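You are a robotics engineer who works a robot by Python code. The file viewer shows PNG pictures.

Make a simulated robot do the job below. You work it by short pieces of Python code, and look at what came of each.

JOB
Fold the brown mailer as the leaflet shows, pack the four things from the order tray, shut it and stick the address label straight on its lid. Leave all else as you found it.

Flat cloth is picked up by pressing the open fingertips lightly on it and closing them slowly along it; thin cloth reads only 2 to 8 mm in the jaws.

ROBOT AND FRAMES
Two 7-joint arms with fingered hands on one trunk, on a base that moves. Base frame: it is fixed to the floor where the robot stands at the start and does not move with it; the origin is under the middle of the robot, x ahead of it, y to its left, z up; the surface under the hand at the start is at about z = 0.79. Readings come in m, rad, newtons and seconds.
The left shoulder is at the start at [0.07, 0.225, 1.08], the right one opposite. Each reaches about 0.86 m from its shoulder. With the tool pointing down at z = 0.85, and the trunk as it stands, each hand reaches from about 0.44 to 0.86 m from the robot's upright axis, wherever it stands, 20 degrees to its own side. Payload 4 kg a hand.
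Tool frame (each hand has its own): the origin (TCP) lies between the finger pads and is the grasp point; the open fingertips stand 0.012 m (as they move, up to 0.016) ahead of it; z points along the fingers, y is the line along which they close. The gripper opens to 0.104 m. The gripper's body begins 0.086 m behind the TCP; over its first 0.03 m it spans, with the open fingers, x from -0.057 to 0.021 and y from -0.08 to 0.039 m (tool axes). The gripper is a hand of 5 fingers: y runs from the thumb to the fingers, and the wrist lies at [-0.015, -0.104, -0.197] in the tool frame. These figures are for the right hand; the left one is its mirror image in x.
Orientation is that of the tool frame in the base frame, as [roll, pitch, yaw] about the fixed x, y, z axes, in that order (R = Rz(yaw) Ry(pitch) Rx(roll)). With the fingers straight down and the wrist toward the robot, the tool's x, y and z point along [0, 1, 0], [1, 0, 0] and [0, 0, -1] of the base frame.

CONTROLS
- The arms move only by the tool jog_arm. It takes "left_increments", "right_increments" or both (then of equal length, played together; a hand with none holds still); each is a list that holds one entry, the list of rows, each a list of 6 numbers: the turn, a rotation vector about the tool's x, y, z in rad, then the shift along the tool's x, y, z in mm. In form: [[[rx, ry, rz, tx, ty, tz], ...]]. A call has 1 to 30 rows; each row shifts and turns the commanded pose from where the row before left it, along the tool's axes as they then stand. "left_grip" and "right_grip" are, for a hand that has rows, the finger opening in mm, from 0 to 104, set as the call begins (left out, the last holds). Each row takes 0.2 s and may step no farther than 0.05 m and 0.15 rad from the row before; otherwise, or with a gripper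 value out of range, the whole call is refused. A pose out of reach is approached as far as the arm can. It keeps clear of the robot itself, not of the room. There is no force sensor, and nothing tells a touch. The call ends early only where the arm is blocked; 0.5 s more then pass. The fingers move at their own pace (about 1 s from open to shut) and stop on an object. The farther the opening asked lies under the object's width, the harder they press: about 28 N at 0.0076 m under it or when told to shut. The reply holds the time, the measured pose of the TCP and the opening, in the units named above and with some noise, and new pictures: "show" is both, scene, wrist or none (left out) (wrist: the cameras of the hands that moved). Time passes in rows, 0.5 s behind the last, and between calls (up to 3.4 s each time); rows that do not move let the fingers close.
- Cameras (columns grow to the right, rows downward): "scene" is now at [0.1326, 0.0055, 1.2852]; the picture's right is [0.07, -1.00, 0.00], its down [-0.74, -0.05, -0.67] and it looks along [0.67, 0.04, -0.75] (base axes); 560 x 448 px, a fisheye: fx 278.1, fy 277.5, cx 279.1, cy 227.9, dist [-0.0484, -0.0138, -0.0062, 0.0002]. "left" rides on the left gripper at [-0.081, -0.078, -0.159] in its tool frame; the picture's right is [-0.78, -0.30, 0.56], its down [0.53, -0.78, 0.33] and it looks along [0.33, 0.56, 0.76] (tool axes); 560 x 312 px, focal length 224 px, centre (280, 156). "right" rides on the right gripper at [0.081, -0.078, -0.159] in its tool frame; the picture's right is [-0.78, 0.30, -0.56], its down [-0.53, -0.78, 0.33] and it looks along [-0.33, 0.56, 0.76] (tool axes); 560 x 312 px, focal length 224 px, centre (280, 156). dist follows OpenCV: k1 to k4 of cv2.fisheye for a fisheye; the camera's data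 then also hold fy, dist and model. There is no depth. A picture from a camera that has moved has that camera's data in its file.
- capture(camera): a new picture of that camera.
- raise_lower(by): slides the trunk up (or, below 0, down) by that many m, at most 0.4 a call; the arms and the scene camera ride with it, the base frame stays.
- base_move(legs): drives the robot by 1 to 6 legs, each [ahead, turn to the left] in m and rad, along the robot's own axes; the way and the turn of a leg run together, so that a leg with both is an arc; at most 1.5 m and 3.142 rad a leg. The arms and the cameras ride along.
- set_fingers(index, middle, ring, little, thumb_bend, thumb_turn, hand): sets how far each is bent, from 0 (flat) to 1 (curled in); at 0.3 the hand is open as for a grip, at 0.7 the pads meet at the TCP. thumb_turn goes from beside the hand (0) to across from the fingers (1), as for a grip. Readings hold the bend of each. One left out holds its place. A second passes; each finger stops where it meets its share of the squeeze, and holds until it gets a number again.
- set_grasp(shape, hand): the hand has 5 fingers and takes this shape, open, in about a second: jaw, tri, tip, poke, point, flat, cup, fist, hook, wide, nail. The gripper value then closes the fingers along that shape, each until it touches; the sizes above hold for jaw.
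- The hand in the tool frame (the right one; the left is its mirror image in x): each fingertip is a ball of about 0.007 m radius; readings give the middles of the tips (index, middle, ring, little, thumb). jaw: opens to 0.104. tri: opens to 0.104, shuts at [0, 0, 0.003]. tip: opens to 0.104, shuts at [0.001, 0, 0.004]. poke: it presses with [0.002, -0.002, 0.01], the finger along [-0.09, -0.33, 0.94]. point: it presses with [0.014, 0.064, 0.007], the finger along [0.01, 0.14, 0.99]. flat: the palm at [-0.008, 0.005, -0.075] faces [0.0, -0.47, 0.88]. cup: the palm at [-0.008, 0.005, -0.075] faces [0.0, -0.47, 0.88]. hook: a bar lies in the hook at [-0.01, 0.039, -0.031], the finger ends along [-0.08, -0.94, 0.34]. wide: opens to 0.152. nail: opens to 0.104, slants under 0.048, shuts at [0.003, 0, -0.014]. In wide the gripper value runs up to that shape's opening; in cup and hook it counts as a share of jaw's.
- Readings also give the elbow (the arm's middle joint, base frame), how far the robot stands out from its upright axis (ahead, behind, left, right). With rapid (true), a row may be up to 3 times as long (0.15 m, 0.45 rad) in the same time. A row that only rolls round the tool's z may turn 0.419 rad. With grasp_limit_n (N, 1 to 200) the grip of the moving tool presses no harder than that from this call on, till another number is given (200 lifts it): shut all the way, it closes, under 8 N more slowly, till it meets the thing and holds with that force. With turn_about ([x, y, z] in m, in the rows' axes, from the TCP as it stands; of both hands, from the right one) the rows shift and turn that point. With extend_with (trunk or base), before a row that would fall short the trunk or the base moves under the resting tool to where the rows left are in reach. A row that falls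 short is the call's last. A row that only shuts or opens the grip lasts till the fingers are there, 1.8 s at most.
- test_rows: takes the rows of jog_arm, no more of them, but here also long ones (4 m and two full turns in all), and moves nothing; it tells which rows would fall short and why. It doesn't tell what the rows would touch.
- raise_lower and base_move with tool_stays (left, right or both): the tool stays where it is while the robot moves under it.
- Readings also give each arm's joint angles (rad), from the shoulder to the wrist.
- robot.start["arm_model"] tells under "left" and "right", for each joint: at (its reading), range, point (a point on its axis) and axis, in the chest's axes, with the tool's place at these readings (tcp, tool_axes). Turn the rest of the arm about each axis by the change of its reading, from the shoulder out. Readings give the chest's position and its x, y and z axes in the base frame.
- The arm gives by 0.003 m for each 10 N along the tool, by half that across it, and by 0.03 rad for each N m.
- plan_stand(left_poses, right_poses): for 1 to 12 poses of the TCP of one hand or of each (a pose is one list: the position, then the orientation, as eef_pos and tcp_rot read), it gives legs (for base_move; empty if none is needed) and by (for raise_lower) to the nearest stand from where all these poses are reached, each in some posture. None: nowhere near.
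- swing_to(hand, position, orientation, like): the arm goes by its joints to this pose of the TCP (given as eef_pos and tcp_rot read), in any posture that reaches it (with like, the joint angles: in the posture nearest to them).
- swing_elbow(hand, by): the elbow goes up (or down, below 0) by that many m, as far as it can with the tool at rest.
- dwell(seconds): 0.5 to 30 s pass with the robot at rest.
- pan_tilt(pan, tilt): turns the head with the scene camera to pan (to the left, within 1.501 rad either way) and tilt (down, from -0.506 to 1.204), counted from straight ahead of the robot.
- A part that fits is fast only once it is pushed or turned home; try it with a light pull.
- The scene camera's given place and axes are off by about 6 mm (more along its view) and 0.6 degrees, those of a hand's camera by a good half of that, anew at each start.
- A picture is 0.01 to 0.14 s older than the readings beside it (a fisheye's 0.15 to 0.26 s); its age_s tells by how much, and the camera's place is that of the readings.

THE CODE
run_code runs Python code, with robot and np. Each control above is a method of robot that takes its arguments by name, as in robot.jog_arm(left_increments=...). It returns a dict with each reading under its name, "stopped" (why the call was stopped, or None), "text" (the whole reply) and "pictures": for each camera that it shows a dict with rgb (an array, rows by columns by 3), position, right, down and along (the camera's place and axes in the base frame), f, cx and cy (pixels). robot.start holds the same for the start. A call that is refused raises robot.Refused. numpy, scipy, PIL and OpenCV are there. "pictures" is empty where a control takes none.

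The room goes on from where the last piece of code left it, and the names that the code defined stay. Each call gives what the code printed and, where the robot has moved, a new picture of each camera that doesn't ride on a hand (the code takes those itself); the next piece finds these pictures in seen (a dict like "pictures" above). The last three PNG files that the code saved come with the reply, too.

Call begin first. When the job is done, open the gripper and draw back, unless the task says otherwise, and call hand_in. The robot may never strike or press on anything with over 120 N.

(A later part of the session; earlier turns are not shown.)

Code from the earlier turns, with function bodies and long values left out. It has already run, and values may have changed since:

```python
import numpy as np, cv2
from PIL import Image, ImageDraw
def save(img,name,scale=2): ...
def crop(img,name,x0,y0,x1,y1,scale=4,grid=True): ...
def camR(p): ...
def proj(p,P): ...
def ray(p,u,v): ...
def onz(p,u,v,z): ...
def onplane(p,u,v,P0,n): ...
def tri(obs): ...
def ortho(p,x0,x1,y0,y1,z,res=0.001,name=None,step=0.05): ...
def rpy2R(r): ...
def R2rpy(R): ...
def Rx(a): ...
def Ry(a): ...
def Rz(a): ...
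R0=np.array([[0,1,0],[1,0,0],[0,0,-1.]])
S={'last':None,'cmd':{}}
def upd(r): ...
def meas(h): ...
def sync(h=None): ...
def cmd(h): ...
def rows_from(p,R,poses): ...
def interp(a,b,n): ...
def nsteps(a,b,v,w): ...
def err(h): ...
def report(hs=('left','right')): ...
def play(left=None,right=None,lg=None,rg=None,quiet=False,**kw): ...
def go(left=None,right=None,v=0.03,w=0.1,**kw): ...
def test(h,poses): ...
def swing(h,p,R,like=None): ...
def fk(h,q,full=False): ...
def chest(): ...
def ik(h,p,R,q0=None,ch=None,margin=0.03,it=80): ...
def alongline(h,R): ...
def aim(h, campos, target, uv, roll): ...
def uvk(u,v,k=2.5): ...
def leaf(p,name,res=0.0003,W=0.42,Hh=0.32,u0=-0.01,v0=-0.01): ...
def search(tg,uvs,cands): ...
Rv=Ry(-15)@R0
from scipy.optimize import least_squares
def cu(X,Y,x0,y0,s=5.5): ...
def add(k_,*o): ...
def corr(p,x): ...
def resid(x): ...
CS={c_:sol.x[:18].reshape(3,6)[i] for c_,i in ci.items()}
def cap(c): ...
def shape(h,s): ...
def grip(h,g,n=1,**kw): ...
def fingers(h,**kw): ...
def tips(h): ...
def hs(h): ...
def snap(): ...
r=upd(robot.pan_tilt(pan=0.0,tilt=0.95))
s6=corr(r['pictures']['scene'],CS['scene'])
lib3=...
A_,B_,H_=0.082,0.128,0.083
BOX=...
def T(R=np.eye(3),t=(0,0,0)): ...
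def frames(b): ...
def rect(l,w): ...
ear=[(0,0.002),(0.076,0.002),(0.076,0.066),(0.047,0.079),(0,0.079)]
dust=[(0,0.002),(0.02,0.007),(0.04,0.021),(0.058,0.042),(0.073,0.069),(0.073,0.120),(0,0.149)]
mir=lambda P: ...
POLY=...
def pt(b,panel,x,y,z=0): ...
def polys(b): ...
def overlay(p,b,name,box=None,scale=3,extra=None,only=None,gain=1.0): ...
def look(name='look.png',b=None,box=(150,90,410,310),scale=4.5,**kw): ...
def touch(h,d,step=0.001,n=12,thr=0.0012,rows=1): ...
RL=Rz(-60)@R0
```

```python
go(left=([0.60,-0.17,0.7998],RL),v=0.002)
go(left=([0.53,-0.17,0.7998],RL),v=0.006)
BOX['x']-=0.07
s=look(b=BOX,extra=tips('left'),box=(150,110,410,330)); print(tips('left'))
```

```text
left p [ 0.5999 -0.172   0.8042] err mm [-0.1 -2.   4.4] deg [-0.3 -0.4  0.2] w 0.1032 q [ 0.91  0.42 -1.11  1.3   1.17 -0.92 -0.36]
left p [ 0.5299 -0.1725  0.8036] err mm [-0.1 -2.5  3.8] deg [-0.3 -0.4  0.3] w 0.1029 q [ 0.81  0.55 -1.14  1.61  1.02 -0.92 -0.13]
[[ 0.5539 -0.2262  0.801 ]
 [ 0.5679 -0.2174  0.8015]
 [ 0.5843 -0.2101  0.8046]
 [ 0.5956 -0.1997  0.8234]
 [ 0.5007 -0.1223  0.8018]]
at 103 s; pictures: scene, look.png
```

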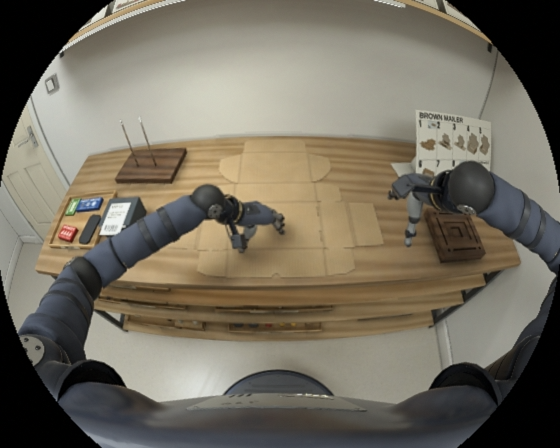

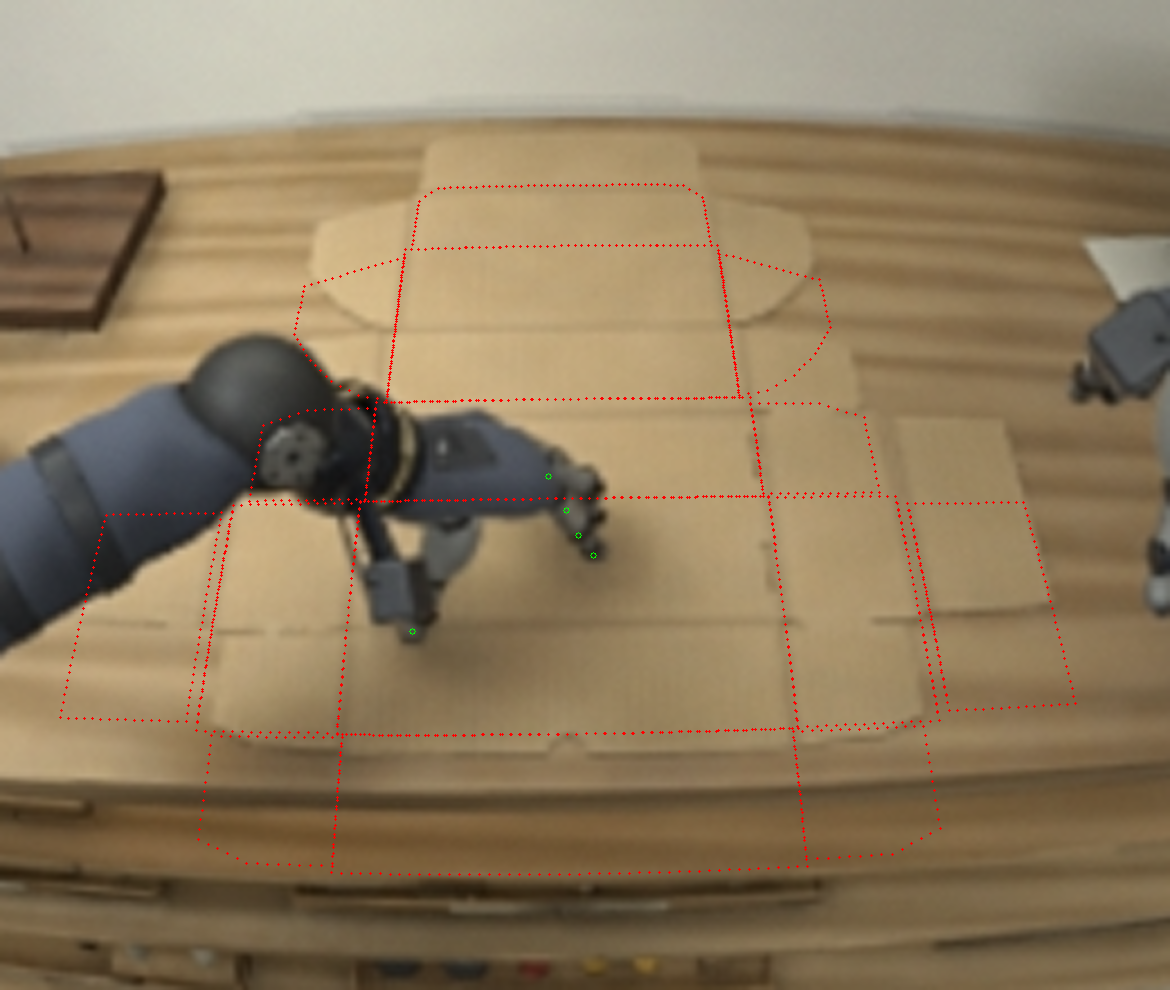

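```python
BOX['x']+=0.07
RL=Rz(-70)@R0
go(left=([0.585,-0.19,0.83],RL),v=0.02)
shape('left','wide'); hs('left')
t=np.array(S['last']['left_fingertips']); zc=0.8005+t[:,2].max(); print(zc)
go(left=([0.585,-0.19,zc+0.004],RL),v=0.01)
touch('left',(0,0,-1),step=0.0015,n=7,thr=0.0035)
w=cap('left'); save(w['rgb'],'w.png',2)
```

```text
left p [ 0.5836 -0.1914  0.8299] err mm [-1.4 -1.4 -0.1] deg [-0.2  0.2 -0.1] w 0.104 q [ 0.96  0.4  -1.12  1.32  1.29 -1.01 -0.51]
wide 0.1502 [0.14, 0.17, 0.16, 0.07, 0.0, 1.0] 
   [[-0.0059, 0.0813, -0.0141], [0.0112, 0.0818, -0.0122], [0.028, 0.0801, -0.0128], [0.0445, 0.0728, -0.0317], [-0.0004, -0.0828, -0.0139]]
0.7883
left p [ 0.5843 -0.191   0.7932] err mm [-0.7 -1.   0.9] deg [-0.2  0.2 -0.1] w 0.1515 q [ 0.91  0.37 -1.13  1.24  1.29 -0.95 -0.59]
cmd [ 0.585  -0.19    0.7908] err [-0.7 -0.9  1.1] rot [-0.2  0.2 -0. ] tipz [0.8071 0.8045 0.8095 0.8275 0.807 ] defl [0.  0.  0.  1.4 0. ]
cmd [ 0.585  -0.19    0.7893] err [ 0.2 -1.1  1. ] rot [-0.2  0.2 -0.1] tipz [0.8055 0.8029 0.8079 0.8259 0.8054] defl [0.  0.  0.  1.4 0. ]
cmd [ 0.585  -0.19    0.7878] err [ 0.2 -1.5 -0.3] rot [-0.2  0.2 -0.1] tipz [0.8027 0.8001 0.8051 0.8231 0.8026] defl [0.  0.  0.  1.4 0. ]
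cmd [ 0.585  -0.19    0.7863] err [-1.8 -2.  -1. ] rot [-0.2  0.2 -0. ] tipz [0.8005 0.7979 0.8029 0.8209 0.8004] defl [0.  0.  0.  1.4 0. ]
cmd [ 0.585  -0.19    0.7848] err [-1.7 -1.9  0.1] rot [-0.3  0.1 -0.1] tipz [0.8002 0.7998 0.8027 0.8207 0.7998] defl [0.  2.5 0.  1.4 0. ]
cmd [ 0.585  -0.19    0.7833] err [-0.9 -1.8  2.2] rot [-0.4 -0.1 -0.1] tipz [0.801  0.8007 0.8036 0.8217 0.8004] defl [0.  2.5 0.  1.4 1.9]
cmd [ 0.585  -0.19    0.7818] err [-0.7 -1.7  3.4] rot [-0.4 -0.2 -0.1] tipz [0.8008 0.7999 0.8035 0.8215 0.8001] defl [0.  2.3 0.  1.4 1.9]
at 111 s; pictures: scene, w.png
```

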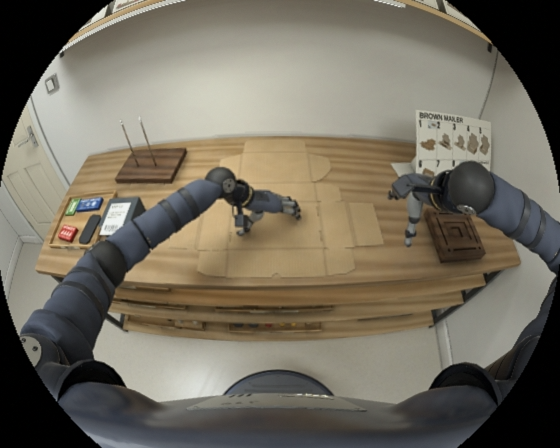

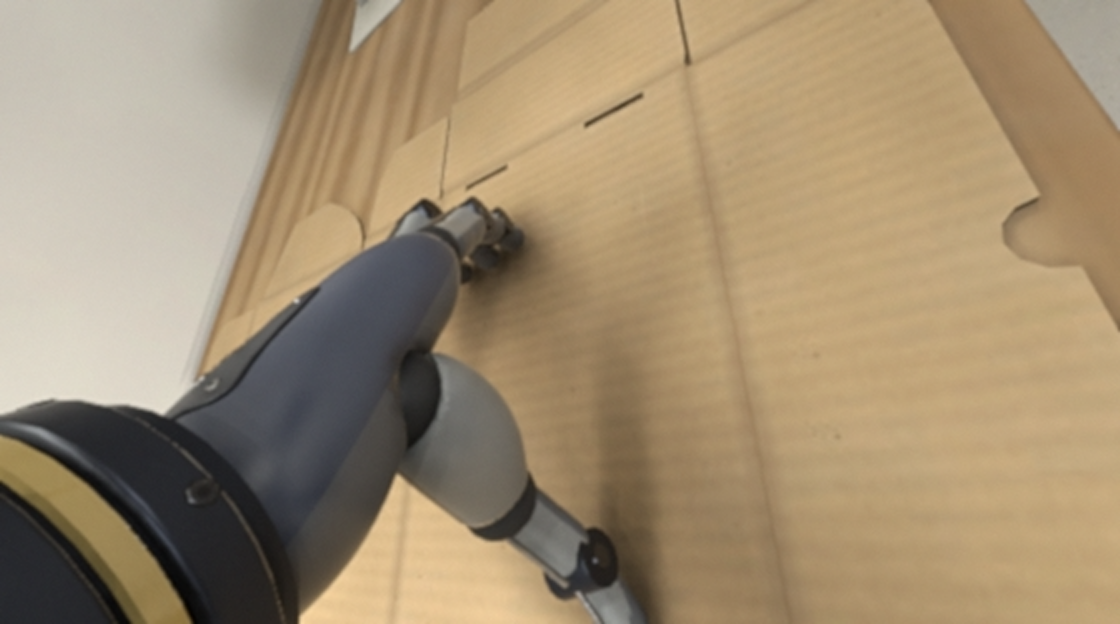

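```python
p,R=cmd('left')
go(left=(p+[-0.02,0,0],R),v=0.004)
s=look(b=BOX,extra=tips('left'),box=(150,110,410,330)); print(tips('left'))
```

```text
left p [ 0.5655 -0.1919  0.7862] err mm [ 0.5 -1.9  4.4] deg [-0.3 -0.2  0.2] w 0.1518 q [ 0.88  0.41 -1.16  1.33  1.25 -0.92 -0.52]
[[ 0.5885 -0.271   0.8017]
 [ 0.6054 -0.2663  0.8009]
 [ 0.621  -0.2598  0.8044]
 [ 0.6342 -0.248   0.8219]
 [ 0.5359 -0.113   0.8011]]
at 112 s; pictures: scene, look.png
```

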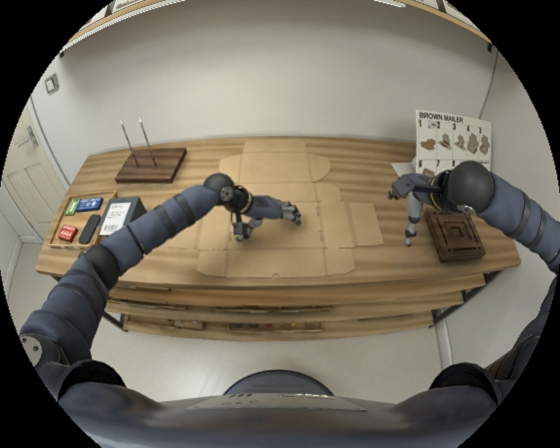

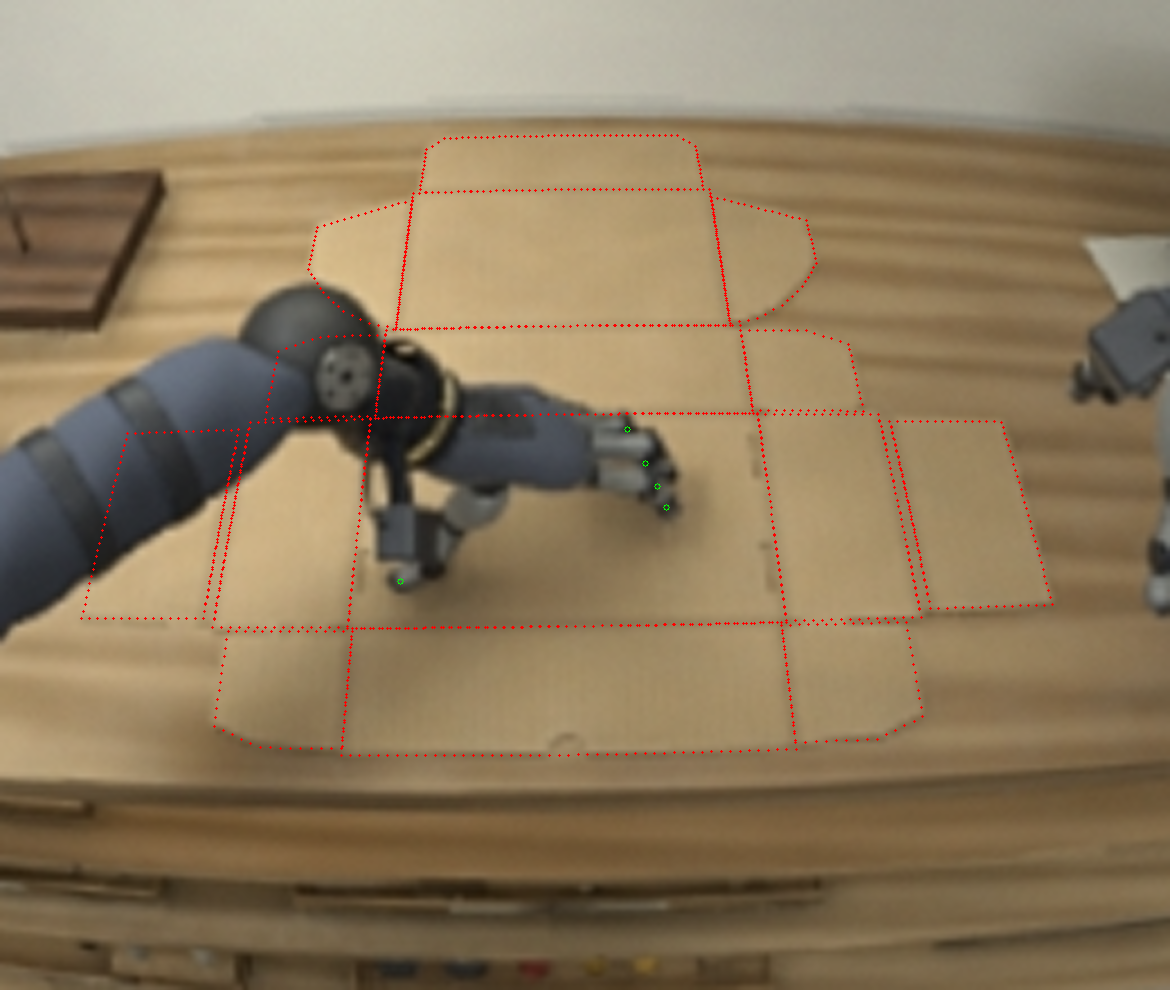

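```python
p,R=cmd('left')
go(left=(p+[0,0.05,0.045],R),v=0.02)
shape('left','flat'); fingers('left',index=0.1,middle=0.05,ring=0.1); hs('left')
t=np.array(S['last']['left_fingertips'])
RL=Rz(-60)@Ry(5)@R0
tt=t@RL.T; print(tt)
tgt=np.array([0.625,-0.225,0.7995]); p=tgt-tt[1]; p[2]=0.7995-tt[:,2].min()
print(p,test('left',[(p,RL)]))
go(left=(p+[0,0,0.02],RL),v=0.02)
go(left=(p+[0,0,0.003],RL),v=0.006)
touch('left',(0,0,-1),step=0.002,n=5,thr=0.003)
p,R=cmd('left')
go(left=(p+[-0.02,0,0],R),v=0.004)
s=look(b=BOX,extra=tips('left'),box=(150,110,410,330)); print(tips('left'))
```

```text
left p [ 0.5653 -0.1403  0.8279] err mm [ 0.3 -0.3  1.1] deg [ 0.1  0.1 -0.2] w 0.1515 q [ 0.91  0.55 -1.1   1.46  1.33 -1.01 -0.53]
fingers 0.0402 [0.09, 0.05, 0.1, 0.0, 0.72, 0.06] 
   [[-0.0111, 0.0857, -0.0127], [0.0108, 0.0991, -0.0123], [0.0312, 0.0863, -0.0131], [0.0552, 0.0763, -0.0356], [-0.0421, 0.0562, -0.0466]]
[[ 0.0336 -0.0804  0.0052]
 [ 0.0593 -0.081   0.0036]
 [ 0.0706 -0.0598  0.0055]
 [ 0.0874 -0.0409  0.0288]
 [-0.0064 -0.0731  0.0415]]
[ 0.5657 -0.144   0.7959] every row is in reach
left fingertips at the last pose, as now bent (base frame): [[0.599, -0.225, 0.802], [0.624, -0.226, 0.801], [0.635, -0.205, 0.802], [0.652, -0.186, 0.826], [0.558, -0.218, 0.839]]
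left p [ 0.5654 -0.1449  0.8157] err mm [-0.3 -0.9 -0.2] deg [-0.1 -0.4 -0.1] w 0.0402 q [ 0.92  0.52 -1.15  1.48  1.14 -1.02 -0.24]
left p [ 0.5654 -0.1454  0.8   ] err mm [-0.3 -1.4  1.1] deg [-0.2 -0.3 -0.1] w 0.0402 q [ 0.9   0.51 -1.15  1.44  1.13 -0.99 -0.26]
cmd [ 0.5657 -0.144   0.7969] err [-1.8 -1.2  0.6] rot [-0.1 -0.4 -0.1] tipz [0.8031 0.8017 0.8037 0.827  0.8392] defl [0. 0. 0. 0. 0.]
cmd [ 0.5657 -0.144   0.7949] err [-0.8 -1.  -0.1] rot [-0.2 -0.3 -0.1] tipz [0.8004 0.799  0.8009 0.8242 0.8365] defl [0. 0. 0. 0. 0.]
cmd [ 0.5657 -0.144   0.7929] err [ 0.3 -1.1 -0.1] rot [-0.1 -0.3 -0.1] tipz [0.7984 0.7978 0.7991 0.8221 0.8345] defl [0.  1.2 1.1 0.  0. ]
cmd [ 0.5657 -0.144   0.7909] err [-0.6 -1.8  1.2] rot [-0.2 -0.3 -0.1] tipz [0.8005 0.7996 0.7996 0.8215 0.8338] defl [3.9 3.8 1.8 0.  0. ]
cmd [ 0.5657 -0.144   0.7889] err [-0.5 -2.   3.1] rot [-0.7 -0.6  0. ] tipz [0.7989 0.7977 0.7992 0.8223 0.8344] defl [2.  1.4 0.6 0.  0. ]
left p [ 0.5446 -0.1455  0.7912] err mm [-1.1 -1.5  2.3] deg [-0.5 -0.4  0.3] w 0.0401 q [ 0.85  0.54 -1.16  1.52  1.08 -0.98 -0.21]
[[ 0.5806 -0.2259  0.7995]
 [ 0.6039 -0.2314  0.7999]
 [ 0.6178 -0.2062  0.8001]
 [ 0.6319 -0.1858  0.821 ]
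 [ 0.5382 -0.2182  0.8333]]
at 122 s; pictures: scene, look.png
```

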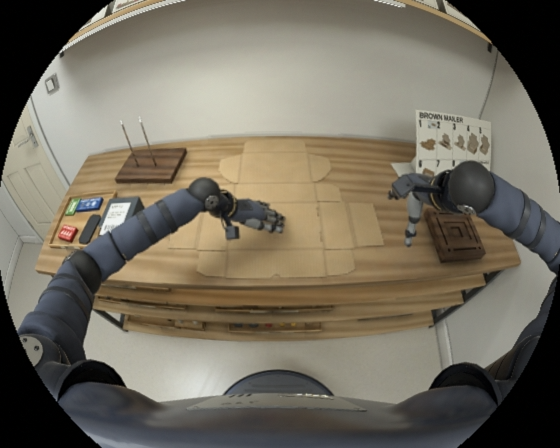

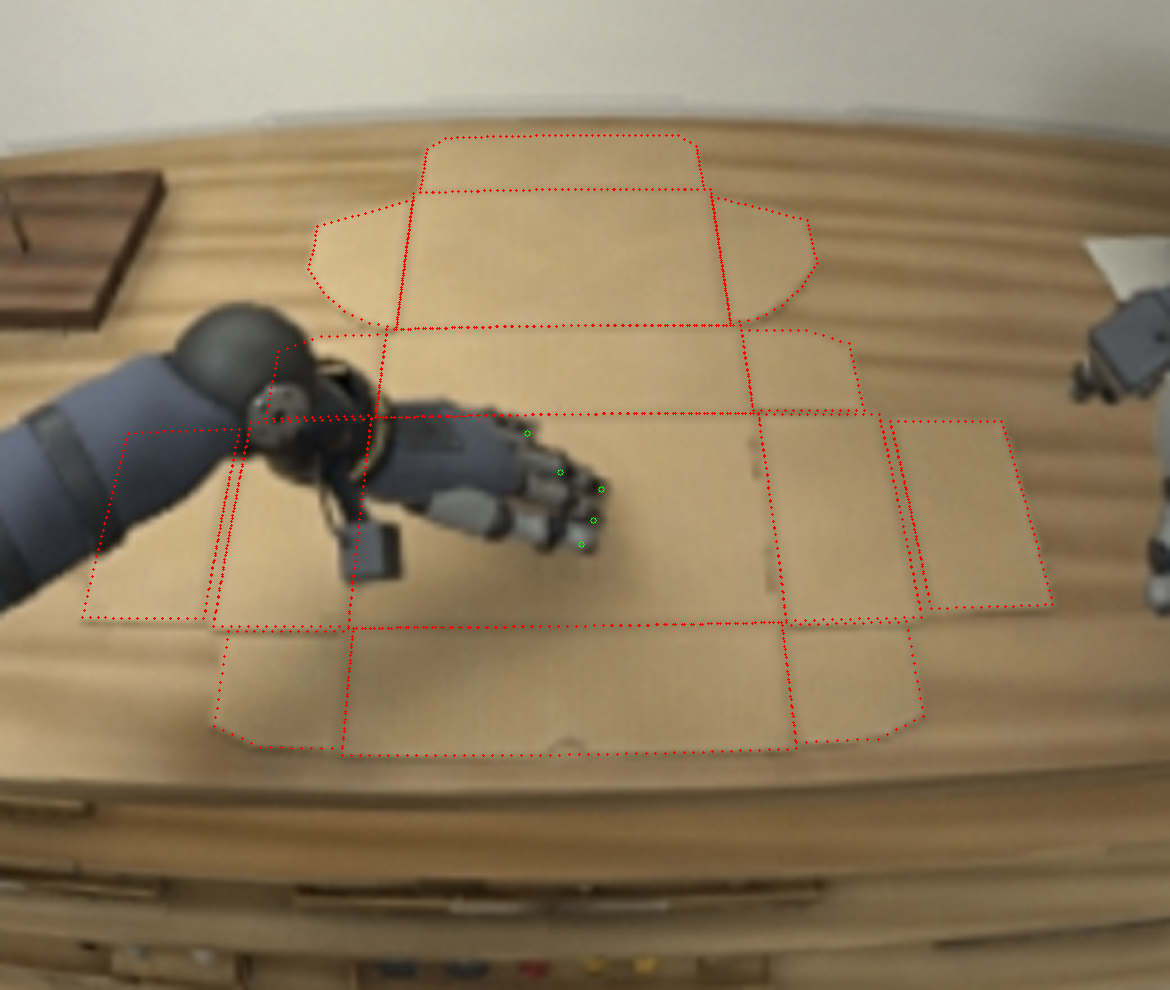

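```python
p,R=cmd('left')
go(left=(p+[0,0.02,0.05],R),v=0.02)
shape('left','jaw'); grip('left',80)
RL=Rz(-80)@R0
go(left=([0.61,-0.15,0.83],RL),v=0.02)
go(left=([0.61,-0.15,0.808],RL),v=0.008)
go(left=([0.61,-0.15,0.8005],RL),v=0.003); print(tips('left'))
shape('right','nail'); grip('right',36); hs('right')
def ft(h,i): return np.array(S['last'][h+'_fingertips'][i])
def at(tipw,R,t): return (np.array(tipw,float)-R@t,R)
RR=Ry(-8)@R0; th=ft('right',4)
print(test('right',[at([0.411,-0.29,0.86],RR,th),at([0.411,-0.29,0.80],RR,th)]))
go(right=at([0.411,-0.30,0.87],RR,th),v=0.03)
go(right=at([0.411,-0.29,0.81],RR,th),v=0.015); print(tips('right'))
w=cap('right'); overlay(w,BOX,'w.png',scale=2.5,extra=tips('right'))
w=cap('left'); overlay(w,BOX,'wl.png',scale=2.5,extra=tips('right'));
```

```text
left p [ 0.5434 -0.1253  0.8405] err mm [-2.3 -1.3  1.6] deg [ 0.   0.1 -0. ] w 0.04 q [ 0.92  0.61 -1.14  1.62  1.15 -1.06 -0.18]
left p [ 0.6076 -0.1527  0.8301] err mm [-2.4 -2.7  0.1] deg [ 0.1  0.2 -0.3] w 0.0796 q [ 1.01  0.39 -1.08  1.12  1.5  -1.12 -0.91]
left p [ 0.6083 -0.1514  0.8083] err mm [-1.7 -1.4  0.3] deg [ 0.1  0.1 -0.2] w 0.0796 q [ 0.98  0.37 -1.08  1.07  1.49 -1.09 -0.95]
left p [ 0.6085 -0.1523  0.8053] err mm [-1.5 -2.3  4.8] deg [-0.4 -0.1 -0.3] w 0.0787 q [ 0.97  0.36 -1.08  1.05  1.49 -1.08 -0.97]
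[[ 0.6109 -0.2006  0.8012]
 [ 0.6265 -0.1955  0.8027]
 [ 0.6441 -0.195   0.8064]
 [ 0.6582 -0.1904  0.8195]
 [ 0.6004 -0.1043  0.8023]]
nail 0.0361 [0.67, 0.93, 0.95, 0.96, 0.47, 1.0] 
   [[0.0013, 0.0254, -0.0142], [-0.0093, -0.0035, -0.0468], [-0.0246, -0.0064, -0.0551], [-0.0351, -0.0083, -0.0619], [0.0016, -0.0266, -0.0154]]
every row is in reach
right fingertips at the last pose, as now bent (base frame): [[0.461, -0.29, 0.805], [0.428, -0.301, 0.834], [0.424, -0.317, 0.841], [0.422, -0.328, 0.848], [0.411, -0.291, 0.799]]
right p [ 0.438  -0.304   0.8571] err mm [-1.5 -2.4 -1.4] deg [ 0.1  0.  -0. ] w 0.0361 q [ 1.06  0.67 -1.68  2.24  0.21 -1.55  1.65]
right p [ 0.4395 -0.2917  0.7978] err mm [ 0.  -0.1 -0.7] deg [ 0.2  0.  -0. ] w 0.0361 q [ 0.97  0.61 -1.74  2.1   0.08 -1.46  1.7 ]
[[ 0.4627 -0.2905  0.8154]
 [ 0.4295 -0.3011  0.8436]
 [ 0.4255 -0.3164  0.8514]
 [ 0.4226 -0.327   0.8578]
 [ 0.411  -0.2901  0.8094]]
at 136 s; pictures: scene, w.png, wl.png
```

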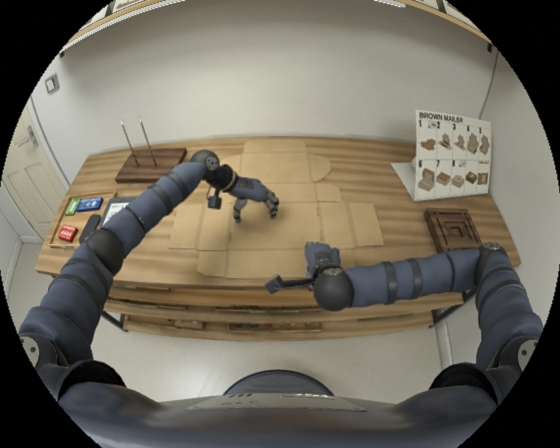

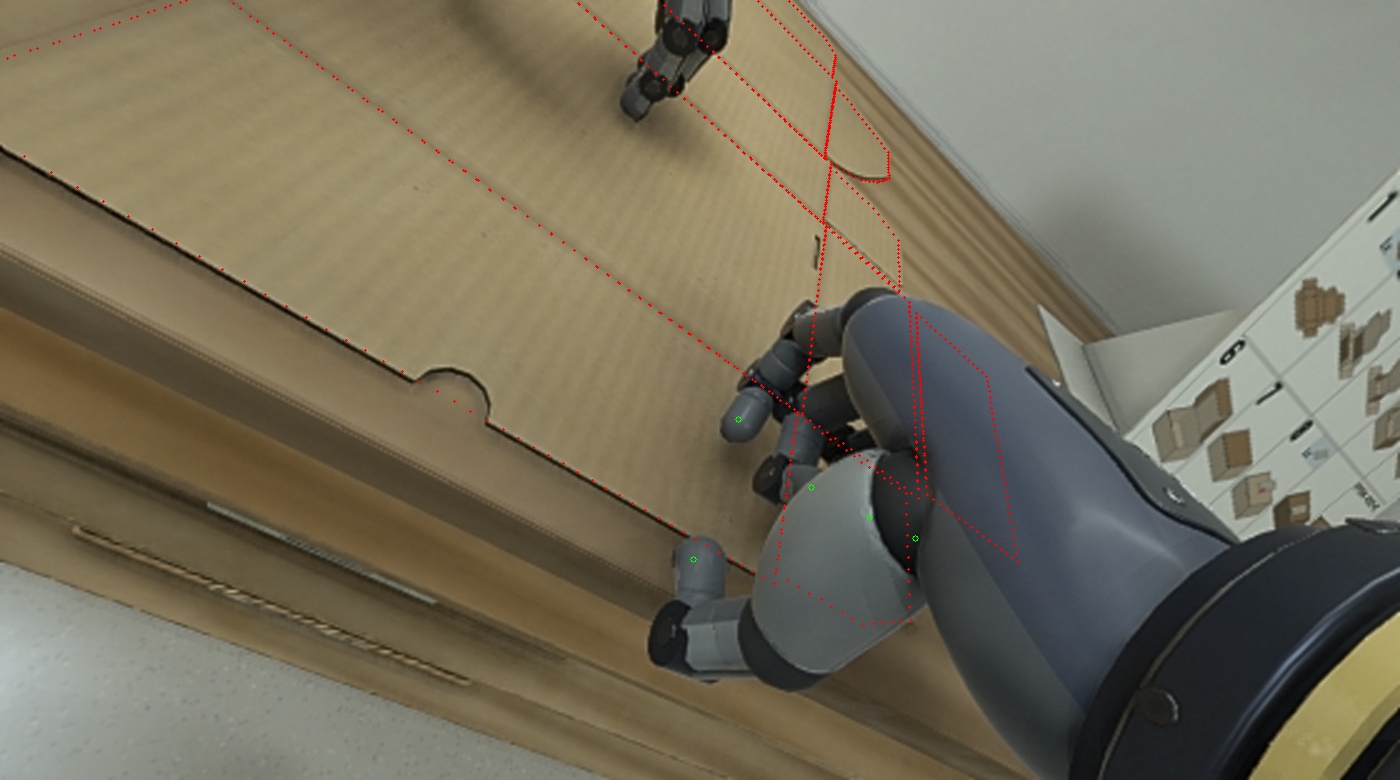

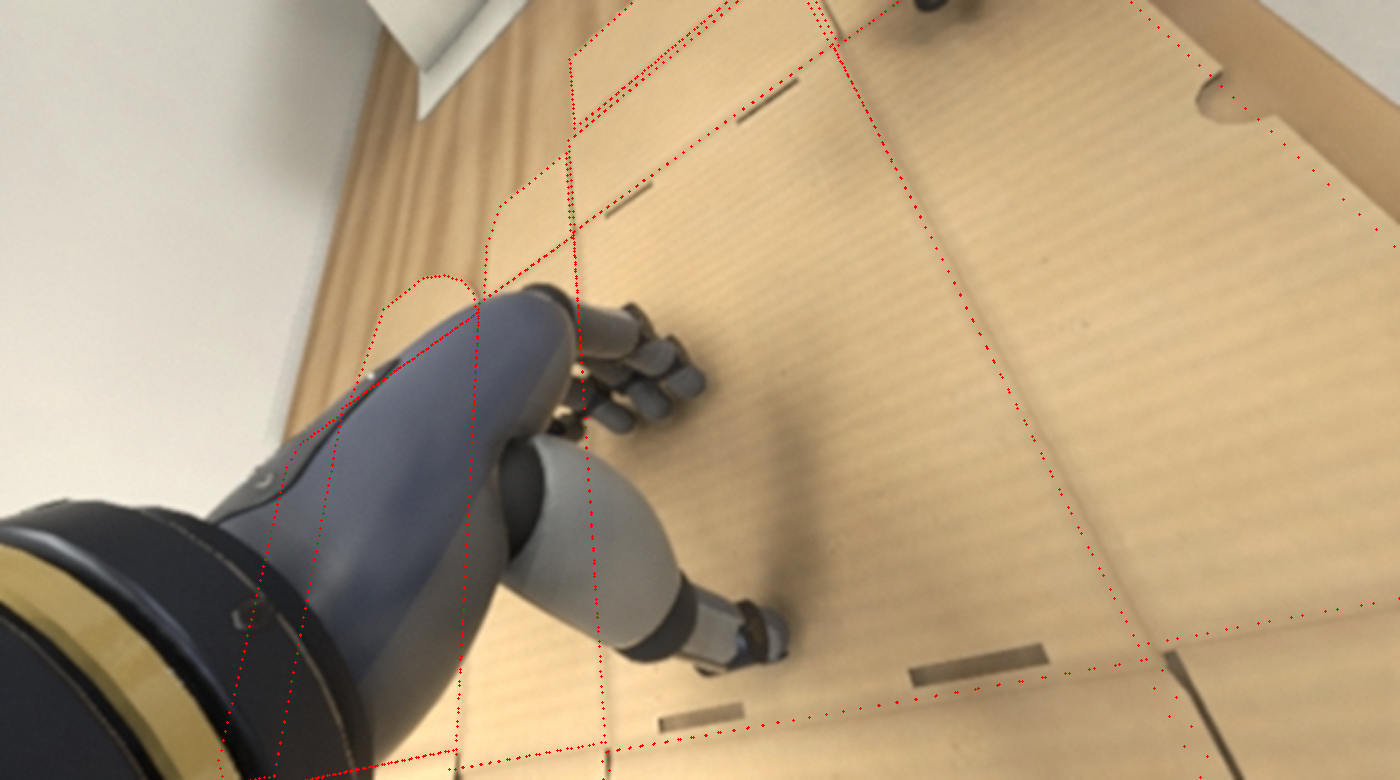

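```python
go(right=at([0.412,-0.29,0.803],RR,th),v=0.004)
touch('right',(0,0,-1),step=0.0012,n=8,thr=0.0022)
p,R=cmd('right')
ims=[]
for i in range(3):
    go(right=(p+[0.007*(i+1),0,0],R),v=0.002); print(tips('right')[4])
    w=cap('right'); ims.append(overlay(w,BOX,None,box=(130,110,340,290),scale=2.2,extra=tips('right')))
Image.fromarray(np.hstack(ims)).save('w.png')
```

```text
right p [ 0.4398 -0.2918  0.7907] err mm [-0.7 -0.2 -0.8] deg [ 0.1  0.  -0. ] w 0.0361 q [ 0.96  0.61 -1.75  2.08  0.07 -1.44  1.7 ]
cmd [ 0.4405 -0.2916  0.7903] err [ 0.3 -1.8 -1.6] rot [ 0.2  0.  -0. ] tipz [0.8063 0.8345 0.8423 0.8487 0.8003] defl [0. 0. 0. 0. 0.]
cmd [ 0.4405 -0.2916  0.7891] err [ 0.6 -0.8  0.2] rot [ 0.2  0.  -0. ] tipz [0.8069 0.8351 0.8429 0.8493 0.8009] defl [0. 0. 0. 0. 0.]
cmd [ 0.4405 -0.2916  0.7879] err [-1.1 -1.3 -0.6] rot [ 0.2  0.  -0. ] tipz [0.8049 0.8331 0.8409 0.8473 0.7989] defl [0. 0. 0. 0. 0.]
cmd [ 0.4405 -0.2916  0.7867] err [-1.5 -1.2  0. ] rot [ 0.2  0.  -0. ] tipz [0.8043 0.8325 0.8403 0.8467 0.7983] defl [0. 0. 0. 0. 0.]
cmd [ 0.4405 -0.2916  0.7855] err [-2.  -0.8  1.3] rot [ 0.2  0.1 -0. ] tipz [0.8044 0.8326 0.8404 0.8469 0.7985] defl [0.  0.  0.  0.  2.3]
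cmd [ 0.4405 -0.2916  0.7843] err [-1.8 -0.8  2.3] rot [0.1 0.2 0.1] tipz [0.8041 0.8325 0.8403 0.8467 0.798 ] defl [0. 0. 0. 0. 1.]
right p [ 0.4446 -0.2916  0.7868] err mm [-2.9 -0.   2.5] deg [0.1 0.3 0.1] w 0.0363 q [ 0.97  0.6  -1.76  2.05  0.09 -1.42  1.7 ]
[ 0.4162 -0.29    0.7981]
right p [ 0.4497 -0.2916  0.785 ] err mm [-4.8 -0.   0.7] deg [0.2 0.4 0. ] w 0.0367 q [ 0.97  0.6  -1.75  2.04  0.09 -1.41  1.7 ]
[ 0.4214 -0.2899  0.7964]
right p [ 0.4571 -0.2922  0.7861] err mm [-4.4 -0.6  1.8] deg [ 0.2  0.4 -0. ] w 0.0365 q [ 0.98  0.6  -1.74  2.02  0.1  -1.39  1.69]
[ 0.43   -0.2912  0.7969]
at 144 s; pictures: scene, w.png
```

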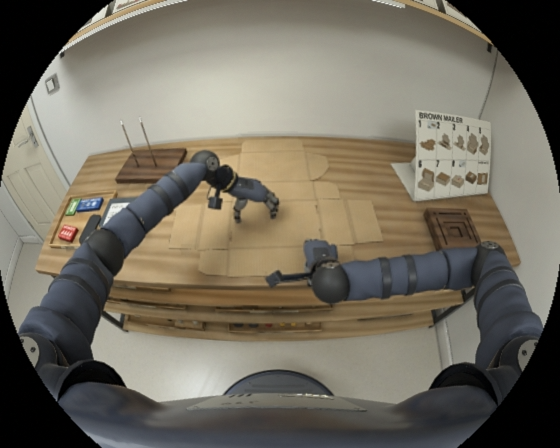

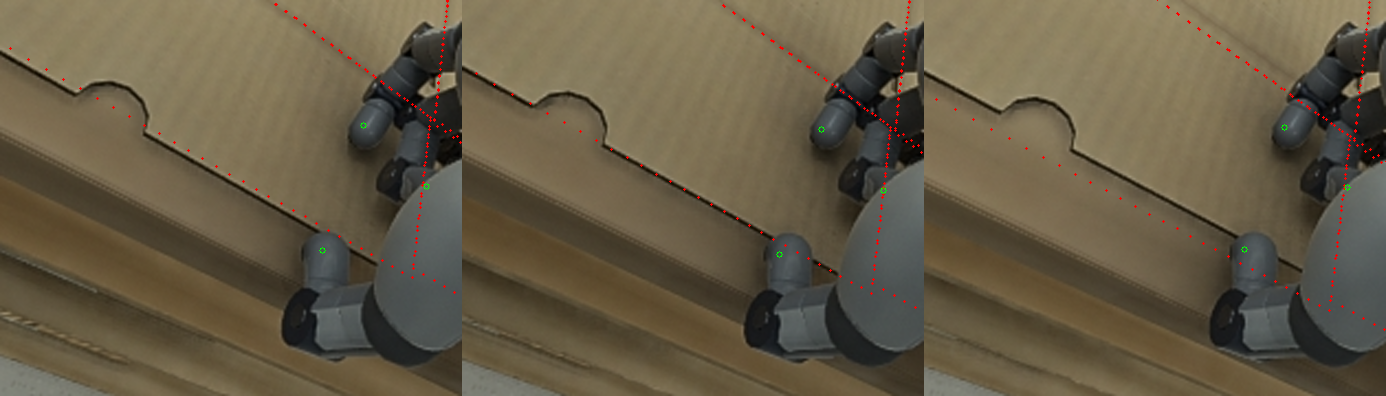

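```python
p,R=cmd('right')
ims=[]
for dz,dx in [(0.005,0.0005),(0.010,0.0015),(0.016,0.003)]:
    go(right=(p+[dx,0,dz],R),v=0.0015); print(tips('right')[4])
    w=cap('right'); ims.append(overlay(w,BOX,None,box=(130,110,340,290),scale=2.2,extra=tips('right')))
Image.fromarray(np.hstack(ims)).save('w.png')
s=look(b=BOX,extra=tips('right'))
w=cap('left'); overlay(w,BOX,'wl.png',scale=2.5,extra=tips('right'));
```

```text
right p [ 0.4582 -0.2942  0.7884] err mm [-3.8 -2.6 -0.9] deg [0.1 0.2 0. ] w 0.0355 q [ 0.98  0.6  -1.74  2.02  0.1  -1.4   1.68]
[ 0.4324 -0.2931  0.7991]
right p [ 0.4615 -0.2927  0.794 ] err mm [-1.5 -1.1 -0.3] deg [ 0.3  0.  -0. ] w 0.0355 q [ 0.99  0.6  -1.73  2.03  0.11 -1.4   1.68]
[ 0.4342 -0.2907  0.8055]
right p [ 0.4635 -0.2935  0.8009] err mm [-1.  -1.9  0.6] deg [ 0.3  0.  -0. ] w 0.0364 q [ 1.    0.61 -1.72  2.04  0.13 -1.41  1.67]
[ 0.4359 -0.291   0.812 ]
at 148 s; pictures: scene, w.png, look.png, wl.png
```

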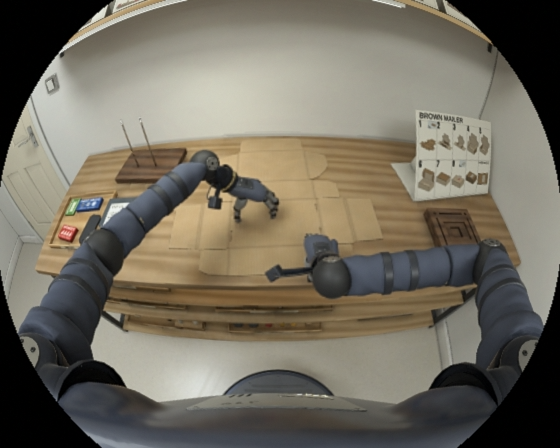

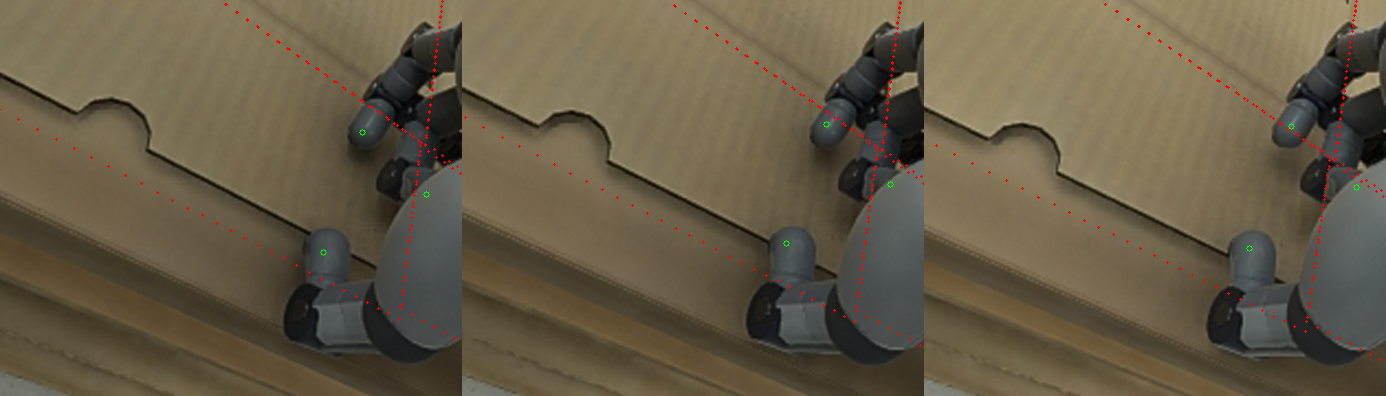

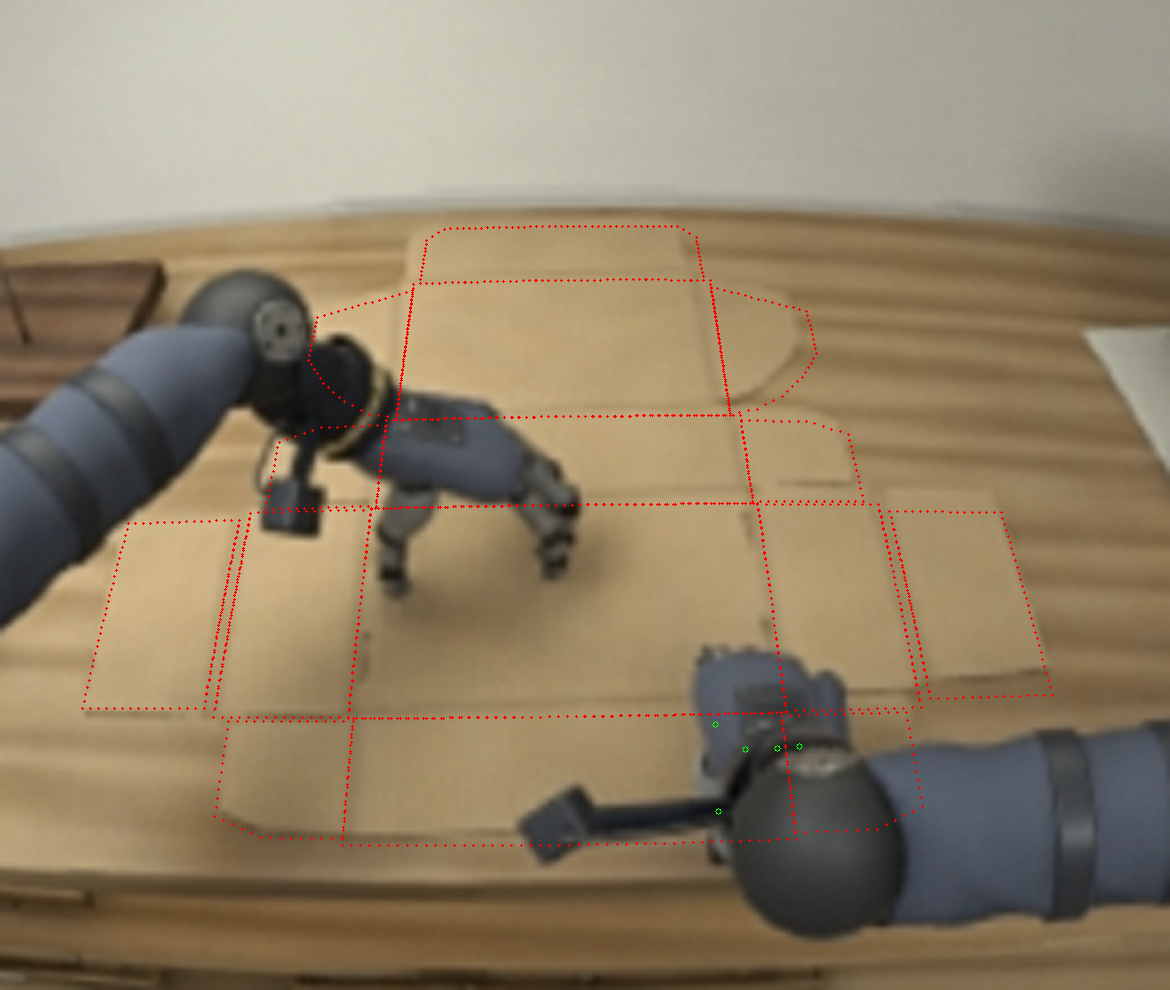

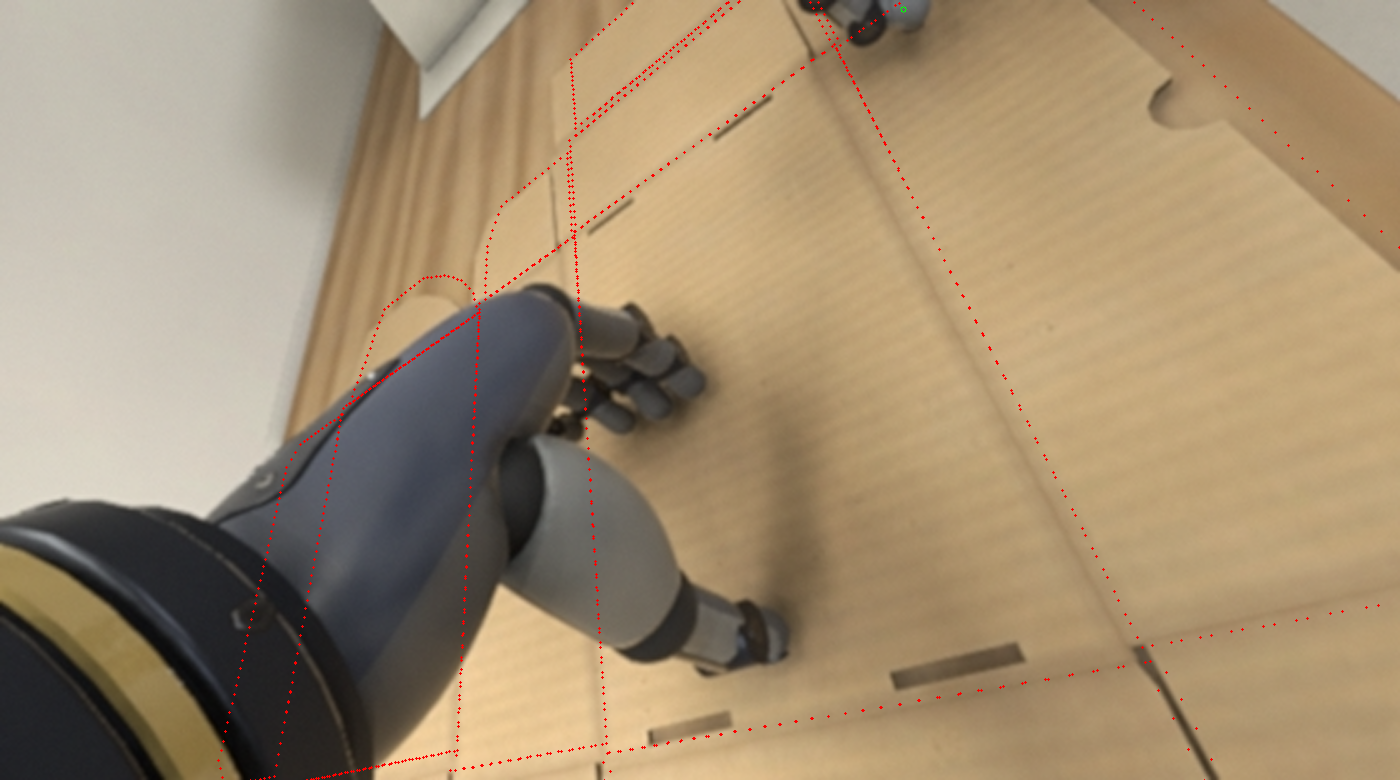

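```python
def fit(b,obs,free,verbose=True,prior=None):
    sc={k:(0.001 if k in 'xyz' else 1.0) for k in free}
    def res(x):
        c=dict(b); c.update({k:b[k]+x[i]*sc[k] for i,k in enumerate(free)}); f=frames(c); out=[]
        for p,panel,lx,ly,u,v in obs:
            out+=list(proj(p,(f[panel]@np.array([lx,ly,0.0007,1.]))[:3])[0]-[u,v])
        return np.r_[out,x*0.003]
    s=least_squares(res,np.zeros(len(free)),loss='soft_l1'); c=dict(b); c.update({k:float(b[k]+s.x[i]*sc[k]) for i,k in enumerate(free)})
    if verbose: print({k:round(c[k],4) for k in free},'res',np.round(np.linalg.norm(res(s.x)[:2*len(obs)].reshape(-1,2),axis=1),1))
    return c
wl=w; wr=cap('right'); overlay(wr,None,'w.png',scale=2.5)
obs=[(wl,'F',0.083,0.011,*uvk(1171,77)),(wl,'F',0.083,-0.011,*uvk(1224,121)),
(wl,'base',-0.0835,0.126,*uvk(1140,648)),(wl,'base',-0.0835,-0.126,*uvk(812,55)),
(wl,'base',-0.060,0.122,*uvk(1021,652)),(wl,'base',-0.027,0.122,*uvk(894,682)),(wl,'base',0.026,0.122,*uvk(730,719)),(wl,'base',0.060,0.122,*uvk(651,738)),
(wl,'base',-0.060,-0.122,*uvk(772,98)),(wl,'base',-0.027,-0.122,*uvk(715,137)),(wl,'base',0.026,-0.122,*uvk(632,201)),(wl,'base',0.060,-0.122,*uvk(589,233))]
B1=fit(BOX,obs,['x','y','yaw','F'])
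overlay(wr,B1,'w.png',scale=2.5,extra=tips('right'));
```

```text
{'x': 0.5991, 'y': -0.2076, 'yaw': 2.5867, 'F': 1.0466} res [0.9 0.1 1.4 1.6 0.1 0.4 1.2 1.1 0.7 0.8 0.8 0.8]
at 148 s; pictures: w.png
```

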